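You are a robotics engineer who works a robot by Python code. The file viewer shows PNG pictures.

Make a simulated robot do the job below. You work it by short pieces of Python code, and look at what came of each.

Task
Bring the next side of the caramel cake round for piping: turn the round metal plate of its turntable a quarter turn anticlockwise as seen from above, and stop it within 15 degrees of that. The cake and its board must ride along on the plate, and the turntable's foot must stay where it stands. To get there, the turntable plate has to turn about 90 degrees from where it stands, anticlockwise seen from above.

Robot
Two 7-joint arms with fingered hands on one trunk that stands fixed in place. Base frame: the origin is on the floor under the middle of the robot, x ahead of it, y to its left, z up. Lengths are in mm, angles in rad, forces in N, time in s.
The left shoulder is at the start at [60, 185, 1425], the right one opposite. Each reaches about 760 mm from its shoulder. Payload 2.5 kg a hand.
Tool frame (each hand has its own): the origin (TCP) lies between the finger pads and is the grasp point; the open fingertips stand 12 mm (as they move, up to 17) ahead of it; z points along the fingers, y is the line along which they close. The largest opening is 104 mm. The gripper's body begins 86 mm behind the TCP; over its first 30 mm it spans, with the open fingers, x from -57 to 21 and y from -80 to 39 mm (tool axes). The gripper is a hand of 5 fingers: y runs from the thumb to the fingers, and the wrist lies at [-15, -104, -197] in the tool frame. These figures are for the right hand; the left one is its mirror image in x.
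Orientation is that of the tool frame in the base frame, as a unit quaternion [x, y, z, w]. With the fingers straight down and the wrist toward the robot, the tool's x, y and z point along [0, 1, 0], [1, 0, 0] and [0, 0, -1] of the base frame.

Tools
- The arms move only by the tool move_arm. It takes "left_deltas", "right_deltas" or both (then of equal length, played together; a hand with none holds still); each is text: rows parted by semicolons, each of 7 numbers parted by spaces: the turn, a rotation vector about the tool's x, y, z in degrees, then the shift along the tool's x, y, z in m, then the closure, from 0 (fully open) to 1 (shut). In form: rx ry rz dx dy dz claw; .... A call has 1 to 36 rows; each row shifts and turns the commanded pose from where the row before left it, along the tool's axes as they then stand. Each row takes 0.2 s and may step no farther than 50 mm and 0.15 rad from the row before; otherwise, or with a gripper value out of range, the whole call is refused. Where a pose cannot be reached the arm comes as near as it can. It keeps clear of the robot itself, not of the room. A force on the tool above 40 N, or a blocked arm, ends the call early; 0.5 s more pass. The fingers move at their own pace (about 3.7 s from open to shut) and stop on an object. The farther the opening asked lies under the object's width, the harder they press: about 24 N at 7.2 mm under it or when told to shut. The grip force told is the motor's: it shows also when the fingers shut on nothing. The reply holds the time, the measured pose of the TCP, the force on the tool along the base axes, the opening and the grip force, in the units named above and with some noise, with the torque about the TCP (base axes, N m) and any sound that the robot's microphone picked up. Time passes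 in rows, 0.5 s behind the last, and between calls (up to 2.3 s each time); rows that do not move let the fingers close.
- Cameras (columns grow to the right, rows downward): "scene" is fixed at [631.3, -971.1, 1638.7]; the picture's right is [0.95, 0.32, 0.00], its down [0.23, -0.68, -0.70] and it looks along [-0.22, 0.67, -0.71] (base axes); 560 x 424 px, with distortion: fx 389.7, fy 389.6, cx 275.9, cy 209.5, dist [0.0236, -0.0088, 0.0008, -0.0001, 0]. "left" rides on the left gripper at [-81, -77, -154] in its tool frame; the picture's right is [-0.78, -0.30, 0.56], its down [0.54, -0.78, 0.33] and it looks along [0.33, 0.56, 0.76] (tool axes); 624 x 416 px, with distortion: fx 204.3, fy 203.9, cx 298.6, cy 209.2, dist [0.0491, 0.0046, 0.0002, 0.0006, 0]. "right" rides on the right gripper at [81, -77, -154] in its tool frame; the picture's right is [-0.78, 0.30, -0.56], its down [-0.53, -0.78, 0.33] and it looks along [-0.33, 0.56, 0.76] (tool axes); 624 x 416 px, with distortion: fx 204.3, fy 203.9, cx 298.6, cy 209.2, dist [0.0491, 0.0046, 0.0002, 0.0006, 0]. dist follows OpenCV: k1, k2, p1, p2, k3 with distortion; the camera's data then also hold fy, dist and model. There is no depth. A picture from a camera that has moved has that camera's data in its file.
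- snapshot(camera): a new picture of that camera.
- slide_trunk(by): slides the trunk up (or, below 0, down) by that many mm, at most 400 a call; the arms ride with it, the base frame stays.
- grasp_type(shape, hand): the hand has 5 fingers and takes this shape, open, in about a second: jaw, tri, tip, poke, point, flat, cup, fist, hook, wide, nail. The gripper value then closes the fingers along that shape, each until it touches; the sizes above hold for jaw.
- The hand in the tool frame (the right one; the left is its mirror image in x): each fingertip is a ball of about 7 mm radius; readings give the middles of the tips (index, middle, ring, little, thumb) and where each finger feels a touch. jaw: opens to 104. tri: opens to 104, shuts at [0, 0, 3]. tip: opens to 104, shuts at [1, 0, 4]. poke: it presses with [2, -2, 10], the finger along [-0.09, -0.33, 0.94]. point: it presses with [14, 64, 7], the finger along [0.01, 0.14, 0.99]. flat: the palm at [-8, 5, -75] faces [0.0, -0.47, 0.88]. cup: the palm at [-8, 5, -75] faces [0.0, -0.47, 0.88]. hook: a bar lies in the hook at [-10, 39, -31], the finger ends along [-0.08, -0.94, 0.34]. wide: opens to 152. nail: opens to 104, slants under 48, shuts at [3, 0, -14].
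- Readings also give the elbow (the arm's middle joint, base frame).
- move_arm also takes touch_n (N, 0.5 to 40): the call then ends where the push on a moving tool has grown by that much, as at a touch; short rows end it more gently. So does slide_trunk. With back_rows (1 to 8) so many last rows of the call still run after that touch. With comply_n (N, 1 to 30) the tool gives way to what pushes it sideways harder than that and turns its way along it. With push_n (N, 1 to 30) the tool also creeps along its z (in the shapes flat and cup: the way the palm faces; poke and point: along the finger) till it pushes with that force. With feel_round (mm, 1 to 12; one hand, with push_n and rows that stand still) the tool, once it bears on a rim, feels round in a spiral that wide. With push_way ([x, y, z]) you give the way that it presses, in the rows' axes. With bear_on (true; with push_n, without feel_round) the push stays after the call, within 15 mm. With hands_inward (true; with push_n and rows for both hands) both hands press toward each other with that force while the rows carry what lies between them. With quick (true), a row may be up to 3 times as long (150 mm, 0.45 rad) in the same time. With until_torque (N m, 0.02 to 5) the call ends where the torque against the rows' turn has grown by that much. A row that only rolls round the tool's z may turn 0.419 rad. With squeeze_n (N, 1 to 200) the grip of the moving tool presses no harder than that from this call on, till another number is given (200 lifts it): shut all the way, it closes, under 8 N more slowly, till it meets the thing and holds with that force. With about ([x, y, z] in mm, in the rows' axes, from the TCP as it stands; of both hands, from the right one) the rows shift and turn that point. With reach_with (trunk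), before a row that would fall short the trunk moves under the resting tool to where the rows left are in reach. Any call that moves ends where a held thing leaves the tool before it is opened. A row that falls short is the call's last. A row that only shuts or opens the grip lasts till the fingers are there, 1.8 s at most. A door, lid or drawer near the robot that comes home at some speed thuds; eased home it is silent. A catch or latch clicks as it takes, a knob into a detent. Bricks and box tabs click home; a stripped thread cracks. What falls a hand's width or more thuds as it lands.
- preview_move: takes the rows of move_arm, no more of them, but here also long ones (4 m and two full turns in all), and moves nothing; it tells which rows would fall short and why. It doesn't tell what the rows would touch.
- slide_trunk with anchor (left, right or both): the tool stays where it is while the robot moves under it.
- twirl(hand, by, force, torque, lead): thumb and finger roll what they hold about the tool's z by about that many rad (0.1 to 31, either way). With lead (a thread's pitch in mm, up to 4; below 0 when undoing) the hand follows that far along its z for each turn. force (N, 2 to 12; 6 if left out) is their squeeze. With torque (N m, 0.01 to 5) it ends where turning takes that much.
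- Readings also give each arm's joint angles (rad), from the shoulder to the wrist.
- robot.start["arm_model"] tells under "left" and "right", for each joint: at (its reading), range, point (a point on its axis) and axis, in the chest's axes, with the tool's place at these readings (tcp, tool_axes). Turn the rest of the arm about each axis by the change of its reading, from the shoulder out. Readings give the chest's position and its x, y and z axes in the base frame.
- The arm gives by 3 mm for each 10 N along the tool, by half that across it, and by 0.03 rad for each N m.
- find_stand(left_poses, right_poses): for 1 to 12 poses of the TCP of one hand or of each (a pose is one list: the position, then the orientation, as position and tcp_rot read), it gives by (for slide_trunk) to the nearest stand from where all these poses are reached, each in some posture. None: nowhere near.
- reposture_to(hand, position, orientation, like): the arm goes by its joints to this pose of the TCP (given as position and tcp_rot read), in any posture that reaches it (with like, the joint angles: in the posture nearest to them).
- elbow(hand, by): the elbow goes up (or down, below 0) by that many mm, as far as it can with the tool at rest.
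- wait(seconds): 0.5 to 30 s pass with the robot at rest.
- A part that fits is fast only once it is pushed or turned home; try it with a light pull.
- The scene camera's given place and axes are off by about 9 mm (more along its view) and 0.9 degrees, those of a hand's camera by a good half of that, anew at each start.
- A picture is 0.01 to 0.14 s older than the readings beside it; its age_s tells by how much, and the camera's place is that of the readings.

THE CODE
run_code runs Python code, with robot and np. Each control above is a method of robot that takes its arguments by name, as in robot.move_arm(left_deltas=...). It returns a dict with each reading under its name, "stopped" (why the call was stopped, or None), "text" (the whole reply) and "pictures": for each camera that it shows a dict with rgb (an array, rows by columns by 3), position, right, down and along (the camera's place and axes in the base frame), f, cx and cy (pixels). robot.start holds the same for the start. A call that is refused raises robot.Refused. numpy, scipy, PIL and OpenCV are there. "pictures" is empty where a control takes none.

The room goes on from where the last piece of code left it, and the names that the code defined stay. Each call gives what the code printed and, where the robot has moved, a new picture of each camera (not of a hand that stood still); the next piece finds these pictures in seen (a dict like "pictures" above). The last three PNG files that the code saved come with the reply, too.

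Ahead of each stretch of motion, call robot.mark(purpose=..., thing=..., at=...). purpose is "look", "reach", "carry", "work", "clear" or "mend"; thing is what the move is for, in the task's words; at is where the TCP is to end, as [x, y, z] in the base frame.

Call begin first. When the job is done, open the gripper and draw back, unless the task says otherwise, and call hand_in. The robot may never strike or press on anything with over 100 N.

Request:
begin()

```text
The code runs in /workdir/runs/start0.
time: 0.0
left_position: [530.0, -40.5, 1242.0]
left_tcp_rot: [0.707, 0.708, 0.001, -0.001]
left_force: [0.3, -0.2, -0.5]
left_ft_torque: [0.02, -0.03, 0.03]
left_grip_width: 103.5
left_grasp_force: 0.1
left_shape: jaw
left_fingertips: [[-5.8, 58.1, 3.3], [10.8, 59.5, 4.0], [27.6, 59.6, 0.4], [42.8, 57.5, -19.3], [0.1, -59.8, 2.2]]
left_joint angles: [1.403, 0.164, -1.299, 1.457, 0.766, -1.562, 1.185]
left_elbow: [326.4, 209.2, 1385.3]
right_position: [336.2, -350.0, 1140.1]
right_tcp_rot: [0.707, 0.708, 0.0, 0.0]
right_force: [-0.5, 0.6, 0.7]
right_ft_torque: [0.02, 0.03, 0.05]
right_grip_width: 103.8
right_grasp_force: 0.0
right_shape: jaw
right_fingertips: [[6.1, 58.0, 3.3], [-11.1, 58.9, 4.3], [-28.2, 58.7, 0.1], [-42.8, 57.6, -18.5], [0.9, -59.0, 2.8]]
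right_joint angles: [-0.274, 2.213, -0.63, 2.248, -0.25, -0.312, 2.314]
right_elbow: [116.2, -409.2, 1566.3]
trunk travel left (down, up): [-820.0, 120.0]
chest position: [0.5, -0.1, 1425.0]
chest axes: [[1.0, 0.0002, 0.0], [-0.0002, 1.0, 0.0], [0.0, 0.0, 1.0]]
at 0 s; pictures: scene, right, left
```

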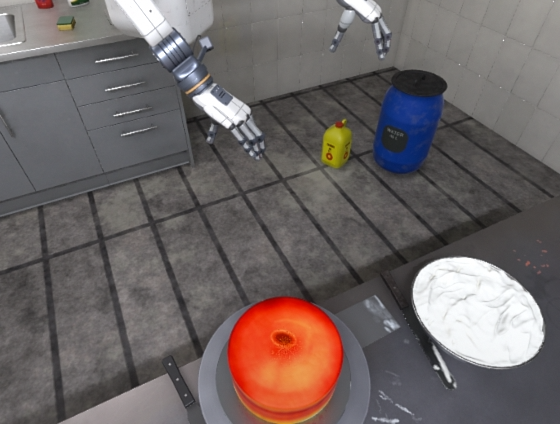

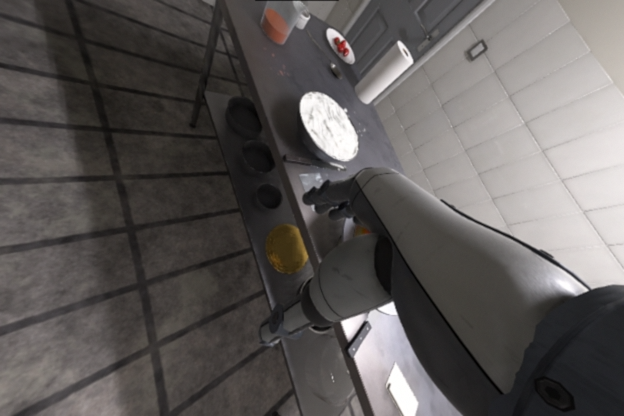

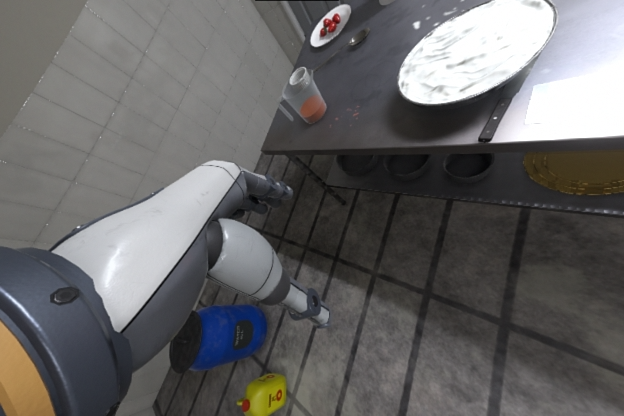

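```python
from PIL import Image
import cv2
S=robot.start
print(S.keys())
for k,p in S['pictures'].items():
    print(k,{a:b for a,b in p.items() if a!='rgb'})
print(S['arm_model'])
im=S['pictures']['scene']['rgb']
Image.fromarray(im[250:424,140:480]).resize((340*4,174*4),Image.BICUBIC).save('a.png')
Image.fromarray(S['pictures']['right']['rgb']).resize((624*2,416*2),Image.BICUBIC).save('b.png')
Image.fromarray(S['pictures']['left']['rgb']).resize((624*2,416*2),Image.BICUBIC).save('c.png')
```

```text
dict_keys(['stopped', 'text', 'time', 'left_position', 'left_tcp_rot', 'left_force', 'left_ft_torque', 'left_grip_width', 'left_grasp_force', 'left_shape', 'left_fingertips', 'left_joint angles', 'left_elbow', 'right_position', 'right_tcp_rot', 'right_force', 'right_ft_torque', 'right_grip_width', 'right_grasp_force', 'right_shape', 'right_fingertips', 'right_joint angles', 'right_elbow', 'trunk travel left (down, up)', 'chest position', 'chest axes', 'pictures', 'arm_model'])
scene {'position': array([ 631.3, -971.1, 1638.7]), 'right': array([0.9485, 0.3167, 0.    ]), 'down': array([ 0.2257, -0.6758, -0.7017]), 'along': array([-0.2222,  0.6656, -0.7125]), 'f': 389.7, 'cx': 275.9, 'cy': 209.5, 'fy': 389.6, 'dist': array([ 0.0236, -0.0088,  0.0008, -0.0001,  0.    ]), 'model': 'radial', 'age_s': 0.119}
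right {'position': array([ 259.5, -269. , 1294.7]), 'right': array([ 0.2951, -0.7769,  0.5562]), 'down': array([-0.7767, -0.5341, -0.3338]), 'along': array([ 0.5564, -0.3335, -0.761 ]), 'f': 204.3, 'cx': 298.6, 'cy': 209.2, 'fy': 203.9, 'dist': array([0.0491, 0.0046, 0.0002, 0.0006, 0.    ]), 'model': 'radial', 'age_s': 0.14}
left {'position': array([ 453.2, -120.4, 1396.4]), 'right': array([-0.2961, -0.7761, -0.5567]), 'down': array([-0.7776,  0.5343, -0.3312]), 'along': array([ 0.5546,  0.3348, -0.7618]), 'f': 204.3, 'cx': 298.6, 'cy': 209.2, 'fy': 203.9, 'dist': array([0.0491, 0.0046, 0.0002, 0.0006, 0.    ]), 'model': 'radial', 'age_s': 0.129}
{'left': {'at': [1.40359, 0.16319, -1.29818, 1.45805, 0.7669, -1.5619, 1.18455], 'range': [[-1.15192, 2.96706], [-0.40143, 2.56563], [-2.56563, 2.56563], [0.03491, 2.51327], [-2.86234, 2.86234], [-2.00713, 2.00713], [-3.00197, 3.00197]], 'point': [[60.0, 126.2, 0.0], [60.0, 185.0, 0.0], [138.8, 198.1, -13.3], [326.7, 209.9, -39.6], [371.1, 138.2, -25.1], [425.4, -25.5, 13.7], [458.5, -25.5, -30.2]], 'axis': [[0.0, -1.0, 0.0], [0.1665, 0.0, 0.986], [-0.9729, -0.1625, 0.1642], [-0.1172, -0.2657, -0.9569], [-0.3073, 0.926, -0.2195], [-0.7396, -0.3775, -0.5572], [-0.6015, -0.0007, 0.7989]], 'slides': [False, False, False, False, False, False, False], 'tcp': [529.8, -40.4, -183.6], 'tool_axes': [[-0.001, 1.0, 0.0001], [1.0, 0.001, -0.0005], [-0.0005, 0.0001, -1.0]]}, 'right': {'at': [-0.27314, 2.2122, -0.63006, 2.24781, -0.24941, -0.31241, 2.31448], 'range': [[-1.15192, 2.96706], [-0.40143, 2.56563], [-2.56563, 2.56563], [0.03491, 2.51327], [-2.86234, 2.86234], [-2.00713, 2.00713], [-3.00197, 3.00197]], 'point': [[60.0, -126.2, 0.0], [60.0, -185.0, 0.0], [73.1, -249.9, 46.7], [116.6, -408.4, 142.1], [161.0, -406.4, 69.0], [232.8, -366.2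, -87.5], [265.9, -366.2, -131.4]], 'axis': [[0.0, -1.0, 0.0], [-0.9629, 0.0, 0.2698], [0.1614, -0.8012, 0.5762], [0.742, 0.4835, 0.4645], [0.406, 0.2272, -0.8852], [0.5874, 0.6771, 0.4433], [0.6015, 0.0011, -0.7989]], 'slides': [False, False, False, False, False, False, False], 'tcp': [337.2, -351.0, -284.7], 'tool_axes': [[-0.0008, 1.0, 0.0008], [1.0, 0.0008, -0.0004], [-0.0004, 0.0008, -1.0]]}}
at 0 s; pictures: a.png, b.png, c.png
```

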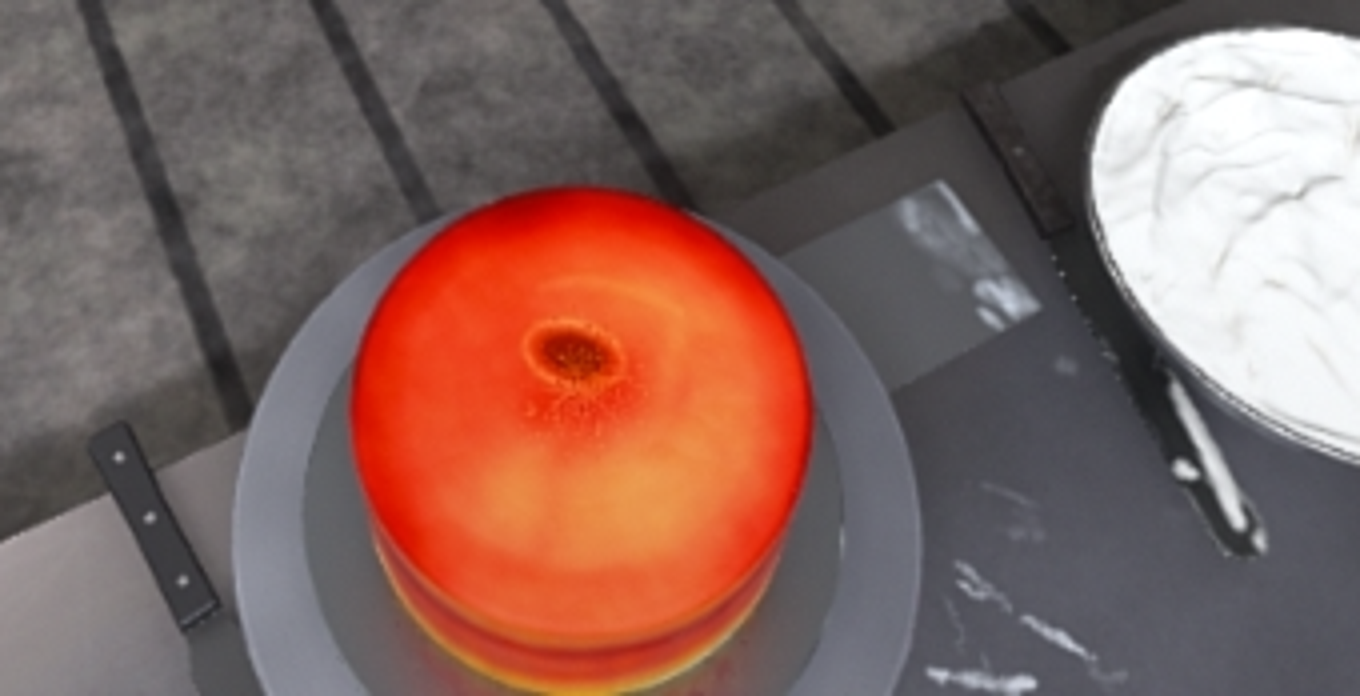

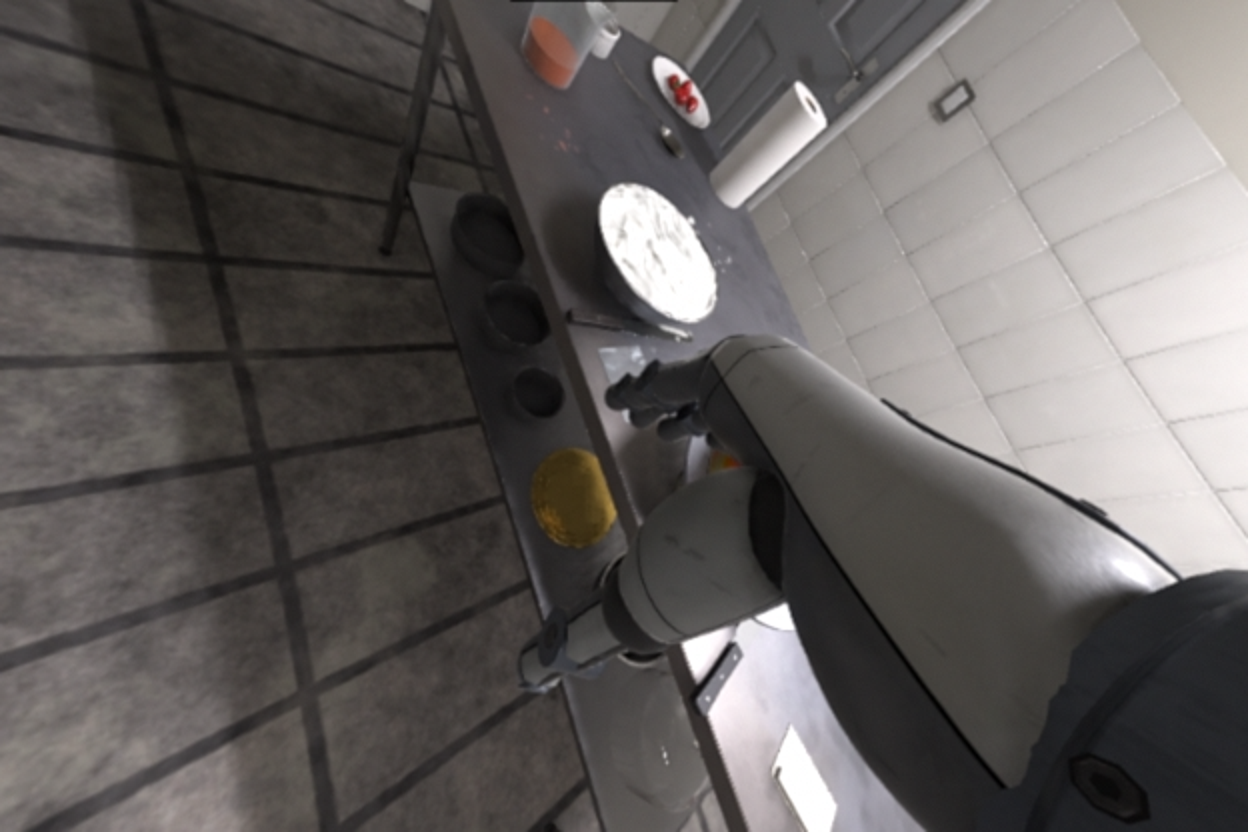

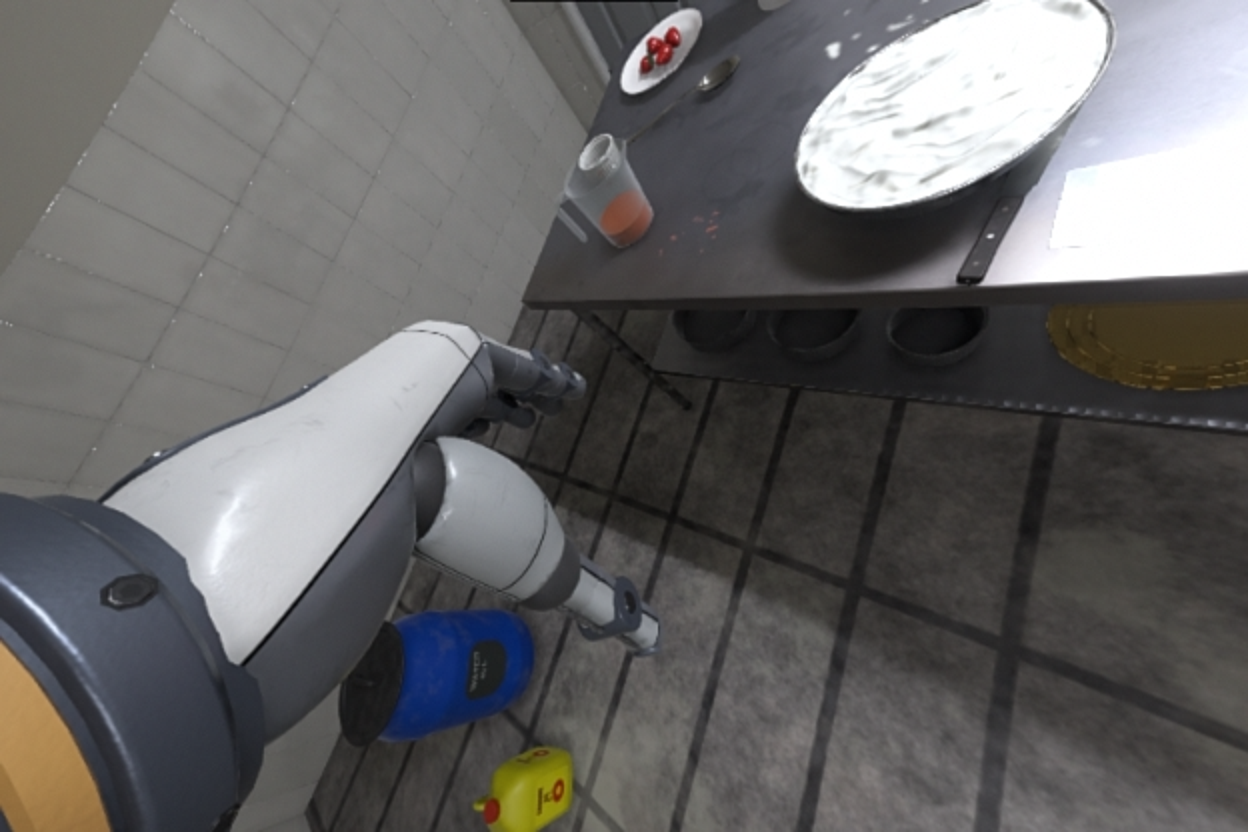

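```python
from scipy.spatial.transform import Rotation as R
from scipy.optimize import least_squares
def Kof(p): return np.array([[p['f'],0,p['cx']],[0,p['fy'],p['cy']],[0,0,1.]])
def Rof(p): return np.array([p['right'],p['down'],p['along']])
def ray(p,uv):
    n=cv2.undistortPoints(np.array(uv,float).reshape(-1,1,2),Kof(p),np.array(p['dist'])).reshape(-1,2)
    d=np.c_[n,np.ones(len(n))]@Rof(p)
    return d/np.linalg.norm(d,axis=1)[:,None]
def proj(p,X):
    X=np.array(X,float).reshape(-1,3)
    c=(X-p['position'])@Rof(p).T
    uv,_=cv2.projectPoints(c,np.zeros(3),np.zeros(3),Kof(p),np.array(p['dist']))
    return uv.reshape(-1,2)
def onz(p,uv,z):
    d=ray(p,uv); t=(z-p['position'][2])/d[:,2]
    return p['position']+d*t[:,None]
def tri(obs):
    A=np.zeros((3,3));b=np.zeros(3)
    for p,uv in obs:
        d=ray(p,uv)[0];M=np.eye(3)-np.outer(d,d);A+=M;b+=M@p['position']
    X=np.linalg.solve(A,b)
    return X,[np.round(proj(p,X)[0]-uv,1) for p,uv in obs]
P0=S['pictures'];sc=P0['scene'];rc=P0['right'];lc=P0['left']
def a2(u,v): return np.array([140+(u+.5)/4-.5,250+(v+.5)/4-.5])
def h2(u,v): return np.array([(u+.5)/2-.5,(v+.5)/2-.5])
print('rivet1',tri([(sc,a2(119,457)),(rc,h2(707,697))]))
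print('rivet3',tri([(sc,a2(183,581)),(rc,h2(732,657))]))
print('scraper corner',tri([(sc,a2(941,180)),(rc,h2(599,348)),(lc,h2(1050,247))]))
print('scraper corner2',tri([(sc,a2(1041,309)),(rc,h2(640,346)),(lc,h2(1067,171))]))
print('spat end',tri([(sc,a2(978,88)),(rc,h2(569,316)),(lc,h2(969,279))]))
print('spat tip',tri([(sc,a2(1250,555)),(rc,h2(692,337))]))
def crop(p,x0,y0,x1,y1,s,name,gain=1):
    im=np.clip(p['rgb'][y0:y1,x0:x1].astype(float)*gain,0,255).astype(np.uint8)
    Image.fromarray(im).resize(((x1-x0)*s,(y1-y0)*s),Image.BICUBIC).save(name)
crop(rc,300,180,420,280,10,'a.png',1.5)
crop(rc,330,280,450,380,10,'b.png',1)
crop(sc,0,0,560,424,2,'c.png',1)
```

```text
rivet1 (array([ 322.10006121, -726.01380917,  863.17903564]), [array([-1.2, -0.1]), array([-0.3, -1.2])])
rivet3 (array([ 378.92613352, -767.91978107,  859.00276378]), [array([-1.4,  0. ]), array([-0.3, -1.2])])
scraper corner (array([ 697.05406044, -424.68216934,  852.69035855]), [array([ 2.2, -0.4]), array([0.7, 0.2]), array([1.6, 2.2])])
scraper corner2 (array([ 761.3271928 , -488.50070424,  851.6667723 ]), [array([ 2.8, -0.1]), array([ 0.3, -0.5]), array([3.5, 1.9])])
spat end (array([ 706.99741197, -359.64625777,  860.55296368]), [array([ 1.6, -0.1]), array([ 1.2, -0.3]), array([0.9, 2.8])])
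spat tip (array([ 866.75066665, -587.00413899,  850.87067231]), [array([ 1.1, -0.7]), array([-0. ,  0.7])])
at 0 s; pictures: a.png, b.png, c.png
```

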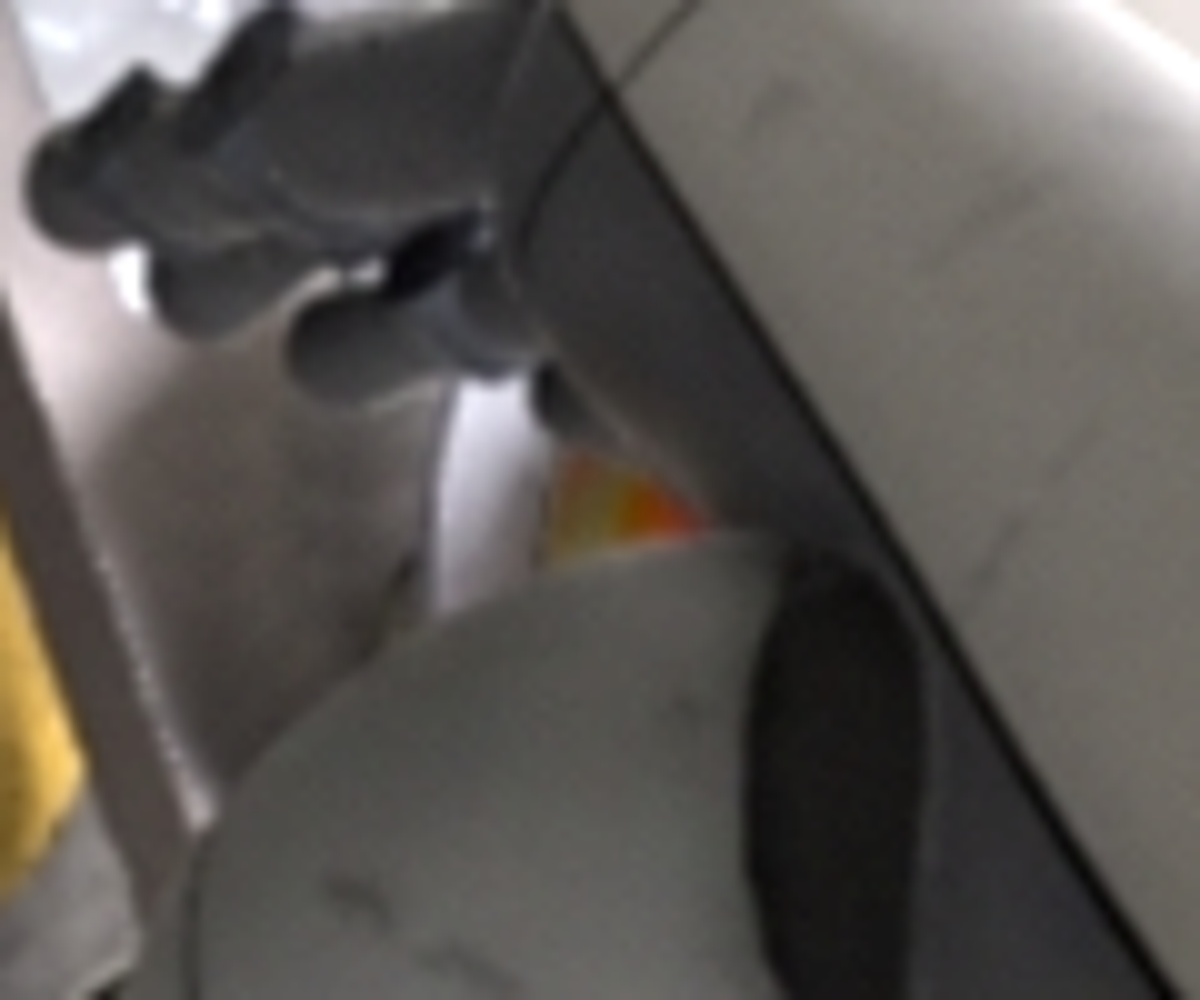

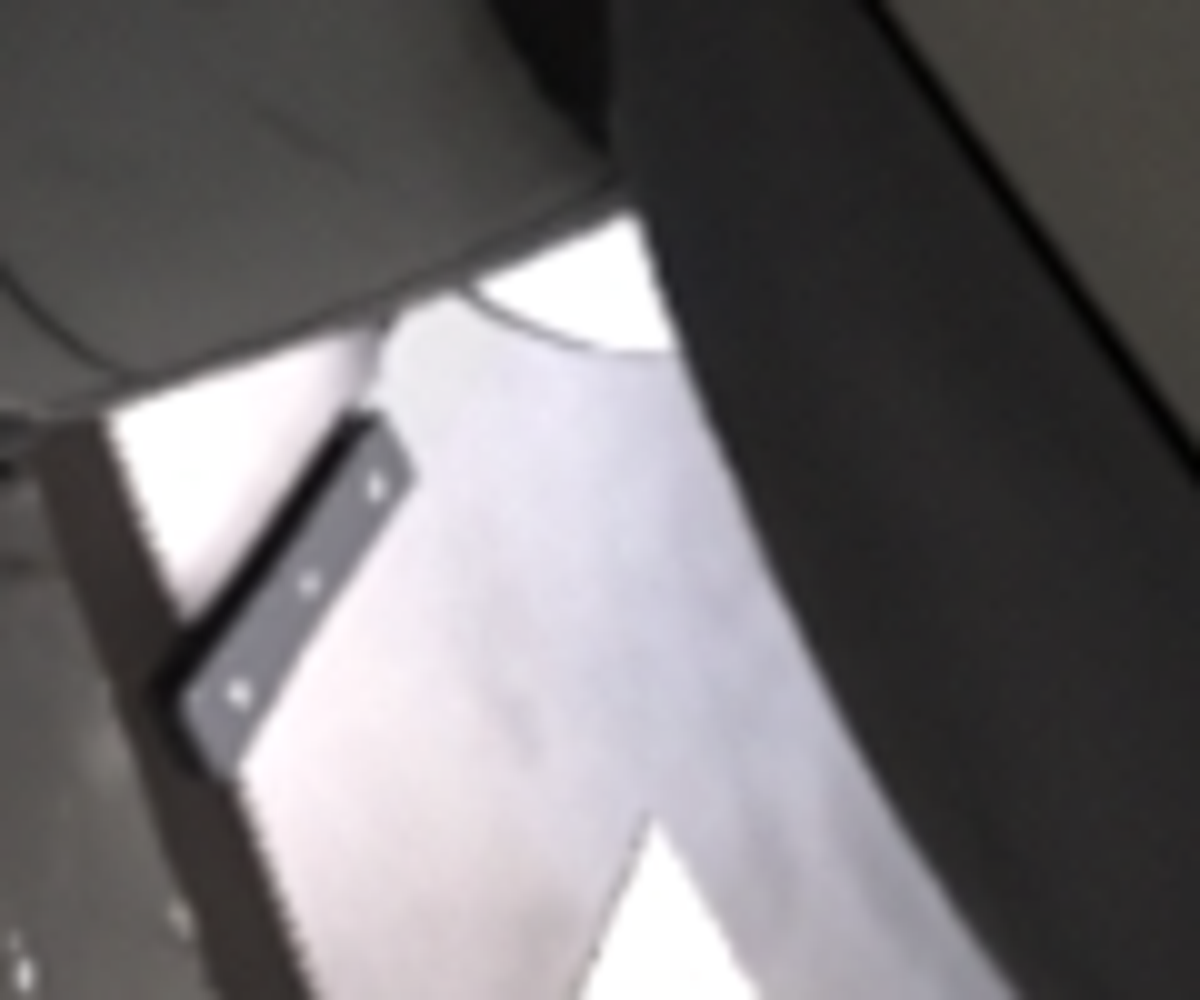

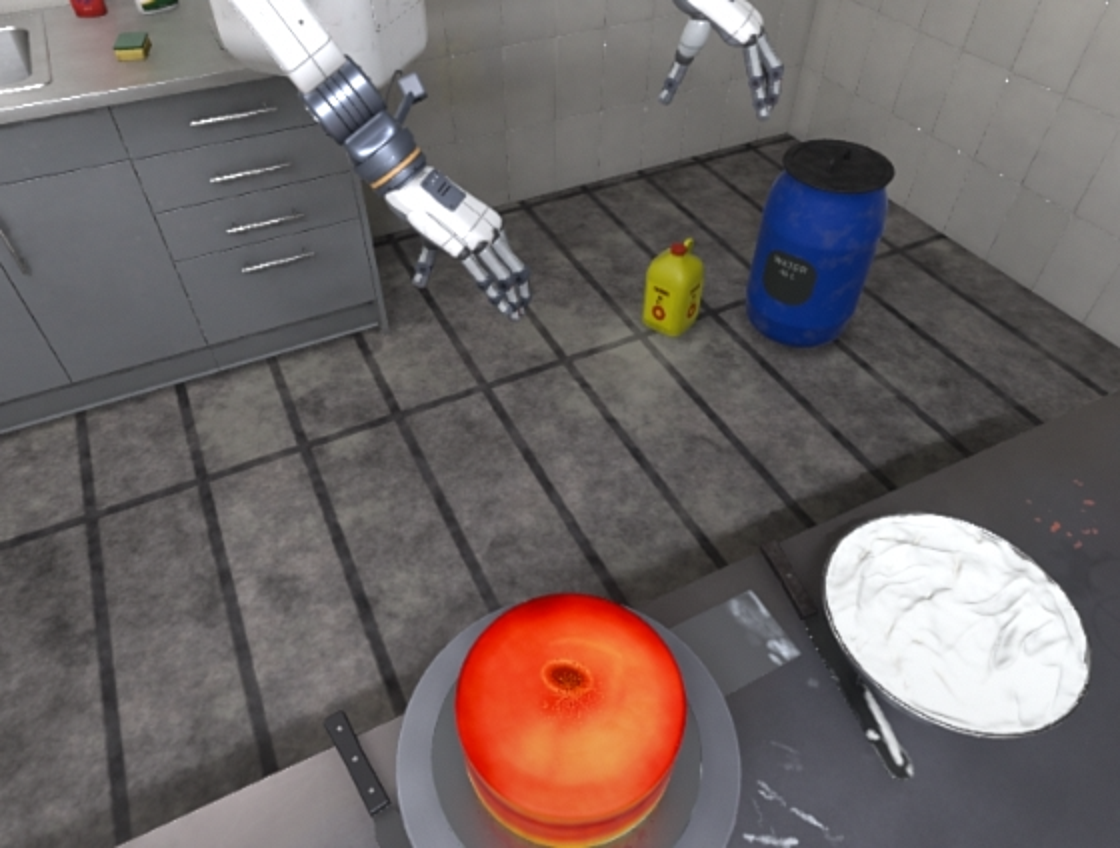

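```python
def c2(u,v,x0,y0,s): return np.array([x0+(u+.5)/s-.5,y0+(v+.5)/s-.5])
rim_s=np.array([a2(*q) for q in [(267,693),(243,620),(233,540),(238,470),(252,415),(285,340),(340,278),(400,236),(440,217),(720,222),(780,262),(840,320),(890,400),(915,480),(921,550),(912,630),(892,690)]])
rim_r=np.array([c2(*q,300,180,10) for q in [(455,395),(443,450),(436,520),(436,600)]]+[c2(*q,330,280,10) for q in [(475,290),(520,322),(580,345),(660,352)]])
def circ(c,r,z,n=360):
    a=np.linspace(0,2*np.pi,n,endpoint=False);return np.c_[c[0]+r*np.cos(a),c[1]+r*np.sin(a),np.full(n,z)]
def fitc(obs,x0):
    def f(x):
        return np.concatenate([np.linalg.norm(onz(p,uv,x[2])[:,:2]-x[:2],axis=1)-x[3] for p,uv in obs])
    r=least_squares(f,x0);return r.x,np.round(r.fun,1)
print(fitc([(sc,rim_s),(rc,rim_r)],[570,-740,950,150]))
for z in [930,950,970,990]:
    X=onz(sc,rim_s,z)
    r=least_squares(lambda x:np.linalg.norm(X[:,:2]-x[:2],axis=1)-x[2],[570,-740,150]);print(z,r.x,np.std(r.fun))
brd=np.array([a2(*q) for q in [(355,692),(318,620),(303,530),(312,450),(345,375),(820,410),(838,470),(843,540),(828,620),(790,690)]])
for z in [950,970]:
    X=onz(sc,brd,z)
    r=least_squares(lambda x:np.linalg.norm(X[:,:2]-x[:2],axis=1)-x[2],[570,-740,150]);print('board',z,r.x,np.std(r.fun))
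print('table edge',onz(sc,[a2(0,540),a2(245,430),a2(730,210),a2(1180,0),(559,197)],850))
print('bowl',onz(sc,[(412,295),(545,330),(465,258),(500,367)],960))
```

```text
(array([ 554.48723687, -701.99844858,  949.94147273,  149.9859189 ]), array([-1.8, -2.5, -2.4, -1.8, -1.2,  1.1,  0.3, -0.8, -1.3,  1. , -0.4,
       -0. ,  0.5,  0.4,  0.2,  0.3,  0.2,  0.3, -0.3, -1. , -1.5,  1.5,
        2.8,  3.1,  3.3]))
930 [ 552.86081788 -693.18826559  153.71638074] 0.7742351190890073
950 [ 555.07442542 -701.03112539  149.37839908] 0.7523856730867928
970 [ 557.28803294 -708.87398515  145.04041741] 0.7305362270845699
990 [ 559.50164046 -716.71684489  140.70243573] 0.7086867810823391
board 950 [ 554.70632257 -703.77279802  117.67929172] 0.6248026614621877
board 970 [ 556.93061984 -711.53603895  114.26185912] 0.6066582542758441
table edge [[ 284.59459483 -775.49185943  850.        ]
 [ 373.91635492 -688.49119915  850.        ]
 [ 580.72202193 -484.05540764  850.        ]
 [ 818.06640088 -242.25603999  850.        ]
 [1149.18859969   75.18026481  850.        ]]
bowl [[ 754.41573275 -478.68860815  960.        ]
 [ 993.58949154 -476.49085632  960.        ]
 [ 855.05775831 -347.02546621  960.        ]
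 [ 910.26897686 -577.67492862  960.        ]]
at 0 s; pictures: none, as the robot has not moved
```

```python
from scipy.spatial.transform import Slerp
C=np.array([555.,-702.]);ZP=950.
TIP=np.array([2,-2,3.])   # centre of the poking tip's ball (approx.)
def ori(yaw_out,tilt):
    a=np.radians(yaw_out);t=np.radians(tilt)
    inn=-np.array([np.cos(a),np.sin(a),0]);up=np.array([0,0,1.])
    z=-up*np.cos(t)+inn*np.sin(t);y=inn*np.cos(t)+up*np.sin(t)
    return R.from_matrix(np.c_[np.cross(y,z),y,z])
def pose(ang,yaw,tilt,r,h):
    Q=ori(yaw,tilt);a=np.radians(ang)
    tip=np.array([C[0]+r*np.cos(a),C[1]+r*np.sin(a),ZP+7+h])
    return tip-Q.apply(TIP),Q
def rows(p0,Q0,poses,claw=0):
    out=[]
    for p,Q in poses:
        rv=(Q0.inv()*Q).as_rotvec(degrees=True);d=Q0.inv().apply(p-p0)/1000
        out.append(' '.join('%.4f'%v for v in rv)+' '+' '.join('%.6f'%v for v in d)+' %g'%claw);p0,Q0=p,Q
    return '; '.join(out)
def cur(r): return np.array(r['right_position']),R.from_quat(r['right_tcp_rot'])
for a0,y0,y1,tilt in [(89,114,154,25),(89,104,164,25),(89,124,144,25),(80,110,150,25),(89,114,154,15)]:
    ps=[pose(a0+90*s,y0+(y1-y0)*s,tilt,136,0) for s in np.linspace(0,1,7)]
    print(a0,y0,y1,tilt,robot.find_stand(right_poses=[list(map(float,np.r_[p,Q.as_quat()])) for p,Q in ps])['text'])
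# cake size
top=np.array([a2(*q) for q in [(352,420),(365,330),(420,245),(500,197),(580,186),(690,211),(770,285),(812,400),(795,500),(740,580),(660,625),(570,634),(470,605),(390,535)]])
base=np.array([a2(*q) for q in [(378,550),(410,615),(470,665),(540,690),(640,688),(700,655),(750,605)]])
for nm,uv,zs in [('top',top,[1020,1040,1060]),('base',base,[955])]:
  for z in zs:
    X=onz(sc,uv,z)
    r=least_squares(lambda x:np.linalg.norm(X[:,:2]-x[:2],axis=1)-x[2],[570,-740,150]);print(nm,z,r.x,np.std(r.fun))
```

```text
89 114 154 25 by: -300.0
89 104 164 25 by: None
89 124 144 25 by: -300.0
80 110 150 25 by: -300.0
89 114 154 15 by: None
top 1020 [ 552.9149024  -688.96571376   95.25772052] 0.5912532773315194
top 1040 [ 555.44876688 -698.08594284   92.17843425] 0.5721405158208821
top 1060 [ 557.98263136 -707.20617192   89.09914799] 0.5530277543102584
base 955 [ 552.90058933 -694.12734209   91.91653459] 0.49440801004824964
at 0 s; pictures: scene
```

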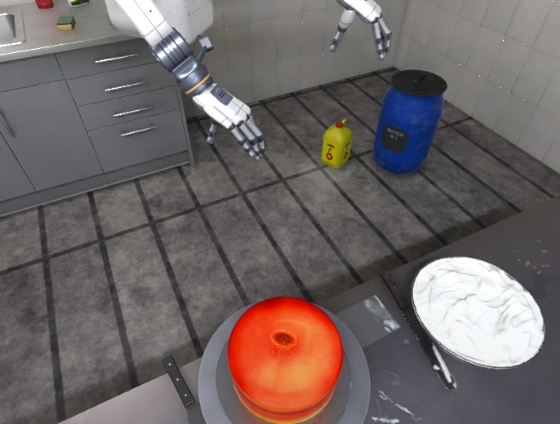

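```python
AM=S['arm_model']['right']
def fk(q):
    T=np.eye(4);pts=[]
    for i in range(7):
        p=np.array(AM['point'][i]);a=np.array(AM['axis'][i]);a=a/np.linalg.norm(a)
        pts.append(T[:3,:3]@p+T[:3,3])
        Rm=R.from_rotvec(a*(q[i]-AM['at'][i])).as_matrix();M=np.eye(4);M[:3,:3]=Rm;M[:3,3]=p-Rm@p;T=T@M
    return T[:3,:3]@np.array(AM['tcp'])+T[:3,3],T[:3,:3]@np.array(AM['tool_axes']).T,pts
for e in [0.035,0.3,0.5,0.7,0.9,1.1,1.3,2.5]:
    q=list(AM['at']);q[3]=e;pts=fk(q)[2];print(e,np.linalg.norm(pts[5]-pts[1]).round(1))
for a0,y0,y1,tilt in [(86,117,147,30),(86,117,147,35),(86,112,152,35),(86,122,142,30),(86,132,132,30),(78,112,142,35),(86,112,152,40)]:
    ps=[pose(a0+90*s,y0+(y1-y0)*s,tilt,136,0) for s in np.linspace(0,1,7)]
    W=np.array([p+Q.apply([-15,-104,-197]) for p,Q in ps])
    print(a0,y0,y1,tilt,robot.find_stand(right_poses=[list(map(float,np.r_[p,Q.as_quat()])) for p,Q in ps])['text'],np.linalg.norm(W[:,:2]-[60,-185],axis=1).round(),W[0,2].round())
```

```text
0.035 530.6
0.3 530.0
0.5 523.4
0.7 511.6
0.9 494.6
1.1 472.8
1.3 446.2
2.5 205.3
86 117 147 30 by: -300.0 [460. 424. 400. 391. 400. 424. 461.] 1079.0
86 117 147 35 by: -300.0 [452. 415. 390. 381. 390. 415. 453.] 1062.0
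86 112 152 35 by: -300.0 [462. 420. 391. 381. 392. 421. 464.] 1062.0
86 122 142 30 by: -300.0 [453. 421. 399. 391. 398. 420. 452.] 1079.0
86 132 132 30 by: -300.0 [445. 417. 399. 391. 396. 413. 439.] 1079.0
78 112 142 35 by: -300.0 [480. 438. 404. 385. 382. 397. 427.] 1062.0
86 112 152 40 by: -400.0 [456. 413. 383. 373. 384. 414. 458.] 1045.0
at 0 s; pictures: scene
```

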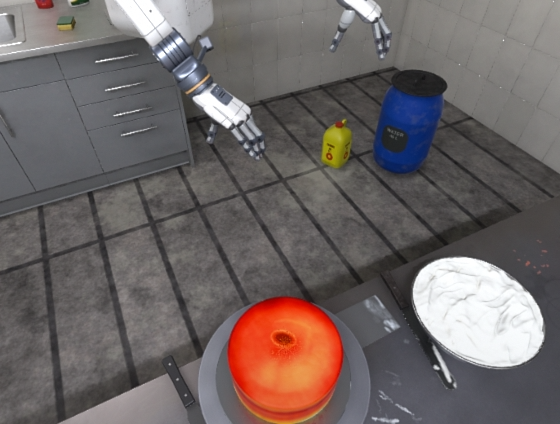

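```python
def line(p0,Q0,p1,Q1,n,ease=True):
    sl=Slerp([0,1],R.concatenate([Q0,Q1]));s=np.arange(1,n+1)/n
    if ease: s=(1-np.cos(np.pi*s))/2
    return [(p0+(p1-p0)*t,sl(min(t,1))) for t in s]
ref=[robot.snapshot(camera='scene')['pictures']['scene']['rgb'].astype(float) for _ in range(4)]
ref_img=np.mean(ref,0)
p0,Q0=cur(S)
Q1=ori(117,30);p1=np.array([480.,-485.,1050.])
rw=rows(p0,Q0,line(p0,Q0,p1,Q1,14))
pv=robot.preview_move(right_deltas=rw);print(pv['text'])
robot.mark(purpose='reach',thing='turntable plate',at=list(map(float,p1)))
r=robot.grasp_type(shape='poke',hand='right');print(r['text'])
```

```text
right hand would fall short: row 9, 10, 11, 12, 13 (row 9: joint 1 at its end (1 is at the shoulder); short by 14.0 mm and 0.087 rad; another posture of the arm reaches the last pose; with reach_with the robot looks for a place from which the rows are in reach)
right fingertips at the last pose, as now bent (base frame): [[509.0, -529.0, 1077.0], [495.0, -538.0, 1077.0], [479.0, -544.0, 1080.0], [460.0, -541.0, 1096.0], [458.0, -441.0, 1019.0]]
time: 1.6
left_position: [530.0, -40.6, 1242.0]
left_tcp_rot: [0.707, 0.708, 0.001, -0.001]
left_force: [-1.0, 0.6, 0.5]
left_ft_torque: [-0.04, 0.01, 0.02]
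left_grip_width: 103.5
left_grasp_force: 0.0
left_shape: jaw
left_fingertips: [[-5.8, 58.1, 3.3], [10.8, 59.5, 4.0], [27.6, 59.6, 0.4], [42.8, 57.5, -19.3], [0.1, -59.8, 2.2]]
left_joint angles: [1.403, 0.162, -1.299, 1.457, 0.766, -1.562, 1.185]
left_elbow: [326.4, 209.2, 1385.3]
right_position: [335.9, -350.1, 1140.1]
right_tcp_rot: [0.707, 0.707, 0.001, -0.001]
right_force: [-0.7, 0.0, -0.7]
right_ft_torque: [0.01, -0.03, 0.0]
right_grip_width: 0.0
right_grasp_force: 0.0
right_shape: poke
right_fingertips: [[1.1, 6.0, 4.9], [-9.3, -4.6, -44.7], [-25.5, -7.2, -53.2], [-38.3, -8.4, -57.4], [10.8, 0.5, -40.3]]
right_joint angles: [-0.272, 2.213, -0.63, 2.248, -0.25, -0.312, 2.314]
right_elbow: [115.3, -408.8, 1570.4]
trunk travel left (down, up): [-820.0, 120.0]
chest position: [0.4, -0.1, 1425.0]
chest axes: [[1.0, 0.0, 0.0001], [0.0, 1.0, 0.0], [-0.0001, 0.0, 1.0]]
at 2 s; pictures: scene, right
```

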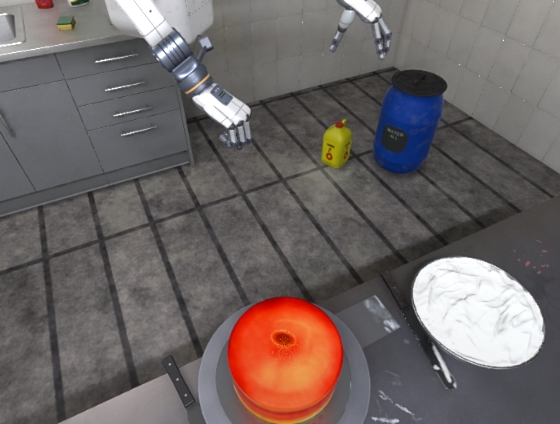

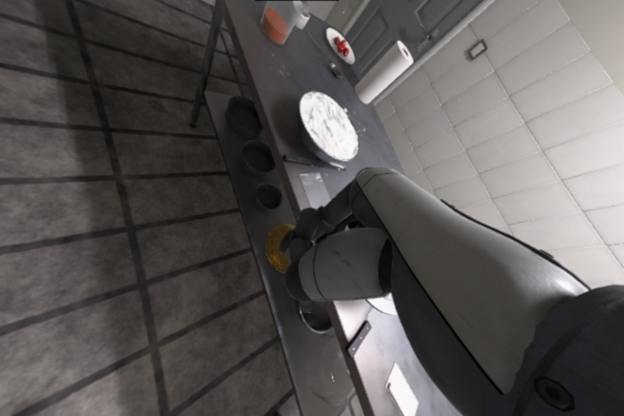

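```python
s=robot.snapshot(camera='right');print(s['text'])
lo,hi=np.array(AM['range']).T
def ik(p,Q,zc,q0,w=0.0):
    Rm=Q.as_matrix()
    def f(q):
        t,M,_=fk(q);return np.r_[(t+[0,0,zc]-p)/200,R.from_matrix(M@Rm.T).as_rotvec(),w*(q-q0)]
    r=least_squares(f,np.clip(q0,lo+1e-3,hi-1e-3),bounds=(lo,hi),max_nfev=60);return r.x,np.linalg.norm(r.fun[:6])
rng=np.random.default_rng(0)
for ang,yaw in [(86,117),(131,132),(176,147)]:
    p,Q=pose(ang,yaw,30,136,0);sol=[]
    for i in range(30):
        q,e=ik(p,Q,1125,rng.uniform(lo,hi))
        if e<1e-3: sol.append(np.r_[q,fk(q)[2][3]+[0,0,1125],min((q-lo).min(),(hi-q).min())])
    sol=np.array(sol);sol=sol[np.argsort(sol[:,9])]
    np.set_printoptions(suppress=True,linewidth=150);print(ang);print(sol.round(2))
```

```text
taken
86
[[   0.82    0.39    0.32    1.18    2.52    1.08   -2.54  254.27 -293.89  971.03    0.34]
 [   0.84    0.35    0.38    1.18   -0.66   -1.05    0.57  259.09 -285.28  971.34    0.75]
 [   0.88    0.28    0.49    1.18   -0.75   -1.      0.49  268.71 -268.25  973.95    0.68]
 [   0.79    0.58    0.04    1.18   -0.41   -1.18    0.8   233.34 -334.17  980.06    0.83]
 [   0.93    0.19    0.64    1.18   -0.86   -0.92    0.4   281.07 -247.24  981.62    0.59]
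 [   0.79    0.67   -0.1     1.18   -0.31   -1.21    0.89  224.75 -351.86  989.65    0.8 ]
 [   0.79    0.69   -0.13    1.18    2.85    1.22   -2.23  223.28 -354.77  991.51    0.01]
 [   1.1     0.03    0.97    1.18    2.07    0.73   -2.93  304.83 -210.02 1012.15    0.08]
 [   0.96    0.95   -0.69    1.18    0.04   -1.25    1.22  205.82 -397.16 1041.16    0.75]
 [   1.28    1.07   -1.28    1.18   -2.86    1.22   -1.7   202.99 -411.94 1088.22    0.  ]
 [   1.29    1.07   -1.3     1.18   -2.86    1.22   -1.69  203.05 -412.12 1089.55    0.01]
 [   1.5     1.08   -1.64    1.18   -2.74    1.18   -1.59  205.12 -413.27 1113.31    0.12]
 [   1.62    1.07   -1.83    1.18   -2.68    1.16   -1.53  207.21 -412.22 1126.65    0.18]
 [   1.76   -0.01    2.07    1.18   -2.83   -0.05    0.89  327.13 -201.3  1166.01    0.03]
 [   1.94    0.96   -2.41    1.18    0.67   -1.05    1.81  219.49 -399.01 1170.43    0.16]
 [   1.79    0.01    2.12    1.18    2.73   -0.05    1.56  325.76 -205.18 1172.65    0.13]
 [   1.79    0.01    2.12    1.18   -0.44    0.05   -1.54  325.66 -205.42 1173.06    0.41]
 [   1.8     0.02    2.13    1.18    2.54   -0.06    1.74  325.25 -206.55 1174.82    0.33]
 [   1.98    0.94   -2.49    1.18    0.71   -1.03    1.84  222.22 -395.4  1177.13    0.08]
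 [  -1.14    2.22    0.6     1.18    0.73   -1.01    1.86  224.19 -392.73 1181.53    0.01]
 [   2.01    0.91   -2.56    1.18   -2.4     1.01   -1.28  224.74 -391.89 1182.98    0.01]
 [   2.01    0.91   -2.56    1.18   -2.4     1.     -1.28  224.95 -391.59 1183.42    0.  ]
 [  -1.12    2.24    0.55    1.18    0.75   -0.99    1.88  226.21 -389.91 1185.76    0.03]
 [   1.98    0.19    2.51    1.18    1.51   -0.31    2.39  307.17 -248.1  1215.71    0.06]
 [  -1.02    2.45    0.14    1.18    0.97   -0.82    2.07  248.81 -355.3  1218.03    0.12]]
131
[[   0.5     0.45    0.71    1.63   -0.03   -1.12   -0.    186.89 -314.51  923.93    0.85]
 [   0.34    0.63    0.57    1.63    0.07   -1.11    0.25  147.36 -352.62  931.15    0.89]
 [   0.65    0.31    0.86    1.63   -0.11   -1.1    -0.24  224.09 -281.08  932.26    0.71]
 [   1.12    0.05    1.31    1.63   -0.31   -0.98   -0.86  304.56 -218.98 1013.91    0.46]
 [   1.29    0.02    1.47    1.63    2.79    0.92    2.08  319.76 -210.99 1053.19    0.07]
 [   1.35    0.02    1.52    1.63   -0.36   -0.9    -1.14  323.28 -210.01 1067.03    0.42]
 [   1.41    0.02    1.58    1.63    2.77    0.88    1.93  326.22 -209.62 1082.29    0.09]
 [   1.45    0.02    1.62    1.63   -0.38   -0.87   -1.26  327.48 -209.99 1091.3     0.42]
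 [   2.25    1.62   -2.38    1.63    0.38   -0.87    1.39   68.76 -455.35 1113.4     0.19]
 [   2.2     1.62   -2.34    1.63    0.38   -0.86    1.4    68.87 -455.38 1114.24    0.23]
 [   2.1     1.62   -2.24    1.63    0.38   -0.86    1.4    69.09 -455.44 1115.86    0.32]
 [   2.01    1.61   -2.15    1.63   -2.76    0.86   -1.73   69.17 -455.47 1117.11    0.1 ]
 [   1.83    1.61   -1.99    1.63    0.38   -0.86    1.42   69.58 -455.51 1119.14    0.58]
 [   1.19    1.61   -1.37    1.63   -2.76    0.85   -1.69   70.47 -455.54 1125.1     0.1 ]
 [   0.64    1.62   -0.84    1.63    0.39   -0.84    1.49   71.79 -455.41 1131.39    0.89]
 [   0.56    1.62   -0.77    1.63    0.39   -0.84    1.49   72.06 -455.37 1132.7     0.89]
 [   0.53    1.62   -0.74    1.63    0.39   -0.83    1.5    72.21 -455.34 1133.38    0.89]
 [   0.5     1.63   -0.71    1.63    0.39   -0.83    1.5    72.33 -455.32 1133.93    0.89]
 [   0.27    1.65   -0.51    1.63    0.39   -0.82    1.53   73.87 -454.94 1140.59    0.89]
 [   1.74    0.07    1.9     1.63    2.76    0.75    1.48  324.98 -224.02 1164.61    0.11]
 [   1.84    0.11    2.      1.63    2.77    0.71    1.33  318.68 -233.72 1188.37    0.09]
 [  -0.28    1.95   -0.29    1.63    0.37   -0.7     1.98  104.52 -437.68 1211.46    0.61]
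 [  -0.29    1.97   -0.29    1.63    0.36   -0.69    2.    106.23 -436.49 1213.99    0.6 ]
 [   2.37    0.52    2.49    1.63   -0.04   -0.55   -2.96  230.29 -330.64 1276.97    0.04]]
176
[[   0.49    0.78    0.94    1.18    0.6    -1.06   -0.58  154.38 -387.24  971.72    0.95]
 [   0.15    0.97    0.76    1.18   -2.26    0.86    2.83   95.2  -416.08  988.36    0.17]
 [   0.13    0.99    0.75    1.18    0.9    -0.84   -0.29   91.84 -417.93  990.71    1.14]
 [   0.11    1.      0.75    1.18    0.91   -0.83   -0.28   89.8  -419.02  992.14    1.14]
 [   0.08    1.02    0.73    1.18    0.93   -0.81   -0.26   85.21 -421.5   995.63    1.14]
 [  -0.01    1.06    0.71    1.18    0.99   -0.76   -0.21   74.5  -427.47 1005.41    1.14]
 [  -0.26    1.2     0.68    1.18    1.15   -0.6    -0.07   52.64 -440.92 1036.94    0.89]
 [   1.43    0.56    1.65    1.18    2.83    1.18    1.69  276.33 -344.65 1093.13    0.03]
 [   1.44    0.56    1.65    1.18    2.83    1.18    1.69  276.43 -344.72 1094.13    0.03]
 [  -1.09    1.4     1.03    1.18    1.41   -0.32    0.12   39.64 -454.06 1102.73    0.06]
 [  -1.15    1.41    1.08    1.18    1.42   -0.3     0.13   39.8  -454.29 1105.53    0.  ]
 [   1.67    1.71   -1.83    1.18   -1.66    0.25   -2.99   41.19 -455.   1118.05    0.01]
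 [   1.6     0.58    1.77    1.18    2.68    1.13    1.54  275.72 -348.6  1126.65    0.18]
 [   1.27    1.71   -1.52    1.18   -1.59    0.19   -2.98   43.9  -455.2  1131.13    0.03]
 [   1.22    1.71   -1.48    1.18    1.56   -0.19    0.17   44.36 -455.18 1132.76    0.86]
 [   1.15    1.71   -1.42    1.18    1.57   -0.18    0.17   44.97 -455.14 1134.98    0.86]
 [   0.76    1.73   -1.13    1.18   -1.45    0.11   -3.     49.5  -454.53 1148.4     0.  ]
 [   0.76    1.73   -1.13    1.18   -1.45    0.11   -3.     49.51 -454.53 1148.43    0.  ]
 [   0.47    1.76   -0.93    1.18    1.95   -0.06   -0.03   55.15 -453.31 1160.87    0.81]
 [   0.42    1.76   -0.9     1.18   -1.07    0.04    3.     56.47 -452.98 1163.4     0.  ]
 [   0.42    1.76   -0.9     1.18   -1.07    0.04    3.     56.47 -452.98 1163.41    0.  ]
 [   0.29    1.79   -0.83    1.18   -0.09    0.02    2.08   60.55 -451.89 1170.51    0.78]
 [   0.28    1.79   -0.82    1.18    0.05    0.02    1.94   60.93 -451.79 1171.12    0.78]
 [   0.27    1.79   -0.82    1.18    0.18    0.02    1.82   61.27 -451.69 1171.66    0.77]
 [   0.21    1.8    -0.79    1.18   -2.3    -0.03   -1.96   63.8  -450.96 1175.53    0.56]
 [  -0.85    2.3    -0.88    1.18    2.09    0.7     0.99  195.8  -396.11 1226.47    0.26]
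 [  -0.75    2.24   -0.82    1.18   -1.13   -0.62   -2.22  177.05 -405.18 1230.47    0.32]]
at 2 s; pictures: none, as the robot has not moved
```

```python
q0=np.array(r['right_joint angles'])
for like in ([0.3,0.6,0.1,1.7,-0.4,-1.0,0.8],[0.0,0.7,0.0,1.5,-0.4,-0.6,0.9],[0.0,1.0,0.0,1.5,-0.4,-0.6,1.2]):
    q,e=ik(p1,Q1,1425,np.array(like),0.01)
    print(q.round(2),e,fk(q)[2][3].round())
    for t in np.linspace(0,1,7):
        p=fk(q0+(q-q0)*t)[0]+[0,0,1425];print('   ',p.round(),np.linalg.norm(p[:2]-C).round())
    qq=q
    for zc in np.linspace(1425,1125,7):
        qq,e=ik(p1,Q1,zc,qq,0.01)
    print(' after slide',qq.round(2),e)
```

```text
[ 0.18  0.36  0.07  1.39 -0.74 -1.03  1.28] 0.00017056424007522446 [ 124. -282. -245.]
    [ 337. -351. 1141.] 413.0
    [ 427. -359. 1164.] 366.0
    [ 493. -390. 1198.] 318.0
    [ 527. -441. 1218.] 263.0
    [ 529. -492. 1202.] 212.0
    [ 509. -515. 1141.] 192.0
    [ 480. -485. 1050.] 230.0
 after slide [ 0.69  0.56  0.09  1.84 -0.4  -1.71  0.56] 3.611944328028781e-05
[ 0.17  0.38  0.06  1.39 -0.73 -1.04  1.29] 0.00015283434579967266 [ 123. -285. -244.]
    [ 337. -351. 1141.] 413.0
    [ 426. -360. 1163.] 365.0
    [ 492. -392. 1196.] 317.0
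    [ 526. -442. 1216.] 262.0
    [ 528. -492. 1199.] 212.0
    [ 509. -515. 1140.] 193.0
    [ 480. -485. 1050.] 230.0
 after slide [ 0.69  0.57  0.08  1.84 -0.39 -1.72  0.58] 3.634291214035615e-05
[ 0.18  0.51 -0.11  1.39 -0.63 -1.13  1.41] 0.0001382538698787105 [ 122. -314. -230.]
    [ 337. -351. 1141.] 413.0
    [ 420. -370. 1159.] 358.0
    [ 480. -406. 1183.] 306.0
    [ 511. -452. 1194.] 254.0
    [ 516. -494. 1176.] 211.0
    [ 503. -511. 1125.] 198.0
    [ 480. -485. 1050.] 230.0
 after slide [ 0.69  0.72 -0.03  1.84 -0.25 -1.77  0.72] 3.916931646913249e-05
at 2 s; pictures: none, as the robot has not moved
```

```python
p1=np.array([500.,-500.,1040.])
q,e=ik(p1,Q1,1425,np.array([0.25,0.48,-0.05,1.2,-0.65,-1.05,1.3]),0.01);print(q,e)
robot.mark(purpose='reach',thing='turntable plate',at=list(map(float,p1)))
r=robot.reposture_to(hand='right',position=list(map(float,p1)),orientation=list(map(float,Q1.as_quat())),like=list(map(float,q)))
print(r['text'])
```

```text
[ 0.27517695  0.44986362 -0.05339974  1.20777534 -0.69357249 -1.00837938  1.39858012] 2.643570082789819e-05
time: 5.4
left_position: [530.0, -40.5, 1242.0]
left_tcp_rot: [0.707, 0.708, 0.001, -0.001]
left_force: [0.4, 1.4, 0.1]
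left_ft_torque: [0.03, 0.03, -0.01]
left_grip_width: 103.5
left_grasp_force: 0.1
left_shape: jaw
left_fingertips: [[-5.8, 58.1, 3.3], [10.8, 59.5, 4.0], [27.6, 59.6, 0.4], [42.8, 57.5, -19.3], [0.1, -59.8, 2.2]]
left_joint angles: [1.403, 0.164, -1.299, 1.459, 0.766, -1.56, 1.185]
left_elbow: [326.4, 209.2, 1385.3]
right_position: [499.9, -499.5, 1040.6]
right_tcp_rot: [0.939, 0.225, 0.061, 0.252]
right_force: [0.0, 0.7, 0.2]
right_ft_torque: [-0.01, 0.04, 0.03]
right_grip_width: 0.0
right_grasp_force: 0.0
right_shape: poke
right_fingertips: [[2.0, -1.8, 2.8], [-9.3, -4.1, -47.0], [-25.0, -8.2, -55.0], [-36.5, -9.6, -61.8], [6.0, -2.5, -40.5]]
right_joint angles: [0.274, 0.429, -0.024, 1.204, -0.714, -0.993, 1.386]
right_elbow: [147.7, -295.5, 1196.6]
trunk travel left (down, up): [-820.0, 120.0]
chest position: [0.5, -0.0, 1425.5]
chest axes: [[1.0, 0.0, 0.0], [0.0, 1.0, -0.0001], [0.0, 0.0001, 1.0]]
at 5 s; pictures: scene, right
```

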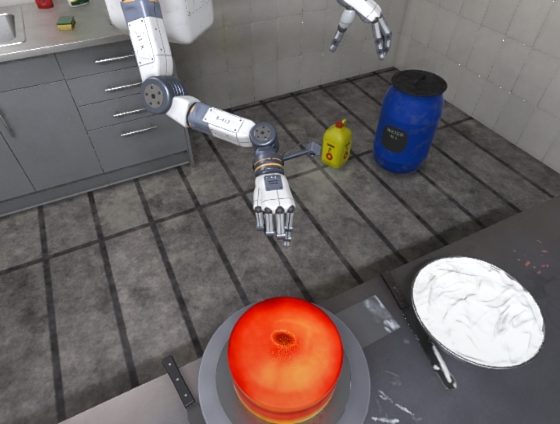

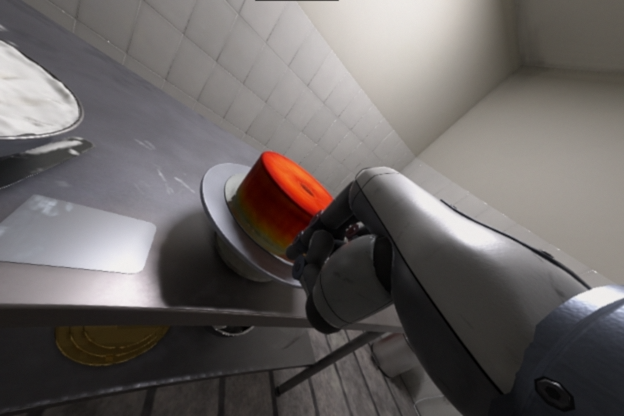

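```python
R1=seen['right'];S1=seen['scene'];r1=r
def overlay(p,x0,y0,x1,y1,s,name,curves=(),gain=1):
    im=np.clip(p['rgb'][y0:y1,x0:x1].astype(float)*gain,0,255).astype(np.uint8)
    im=np.array(Image.fromarray(im).resize(((x1-x0)*s,(y1-y0)*s),Image.BICUBIC))
    for X,col in curves:
        for u,v in proj(p,X):
            cv2.circle(im,(int(round((u-x0+.5)*s-.5)),int(round((v-y0+.5)*s-.5))),2,col,-1)
    Image.fromarray(im).save(name)
pc,Qc=cur(r);tipw=pc+Qc.apply(r['right_fingertips'][0])
overlay(R1,185,140,345,300,7,'a.png',gain=1.4)
overlay(R1,185,140,345,300,7,'b.png',[(circ(C,150,950,72),(0,255,0)),(circ(C,118,953,72),(0,255,255)),(circ(C,90,1048,72),(0,0,255)),(tipw,(255,0,255))],gain=1.4)
overlay(S1,240,180,340,280,8,'c.png',[(tipw,(255,0,255))])
print(R1['position'])
```

```text
[ 506. -334. 1135.]
at 5 s; pictures: a.png, b.png, c.png
```

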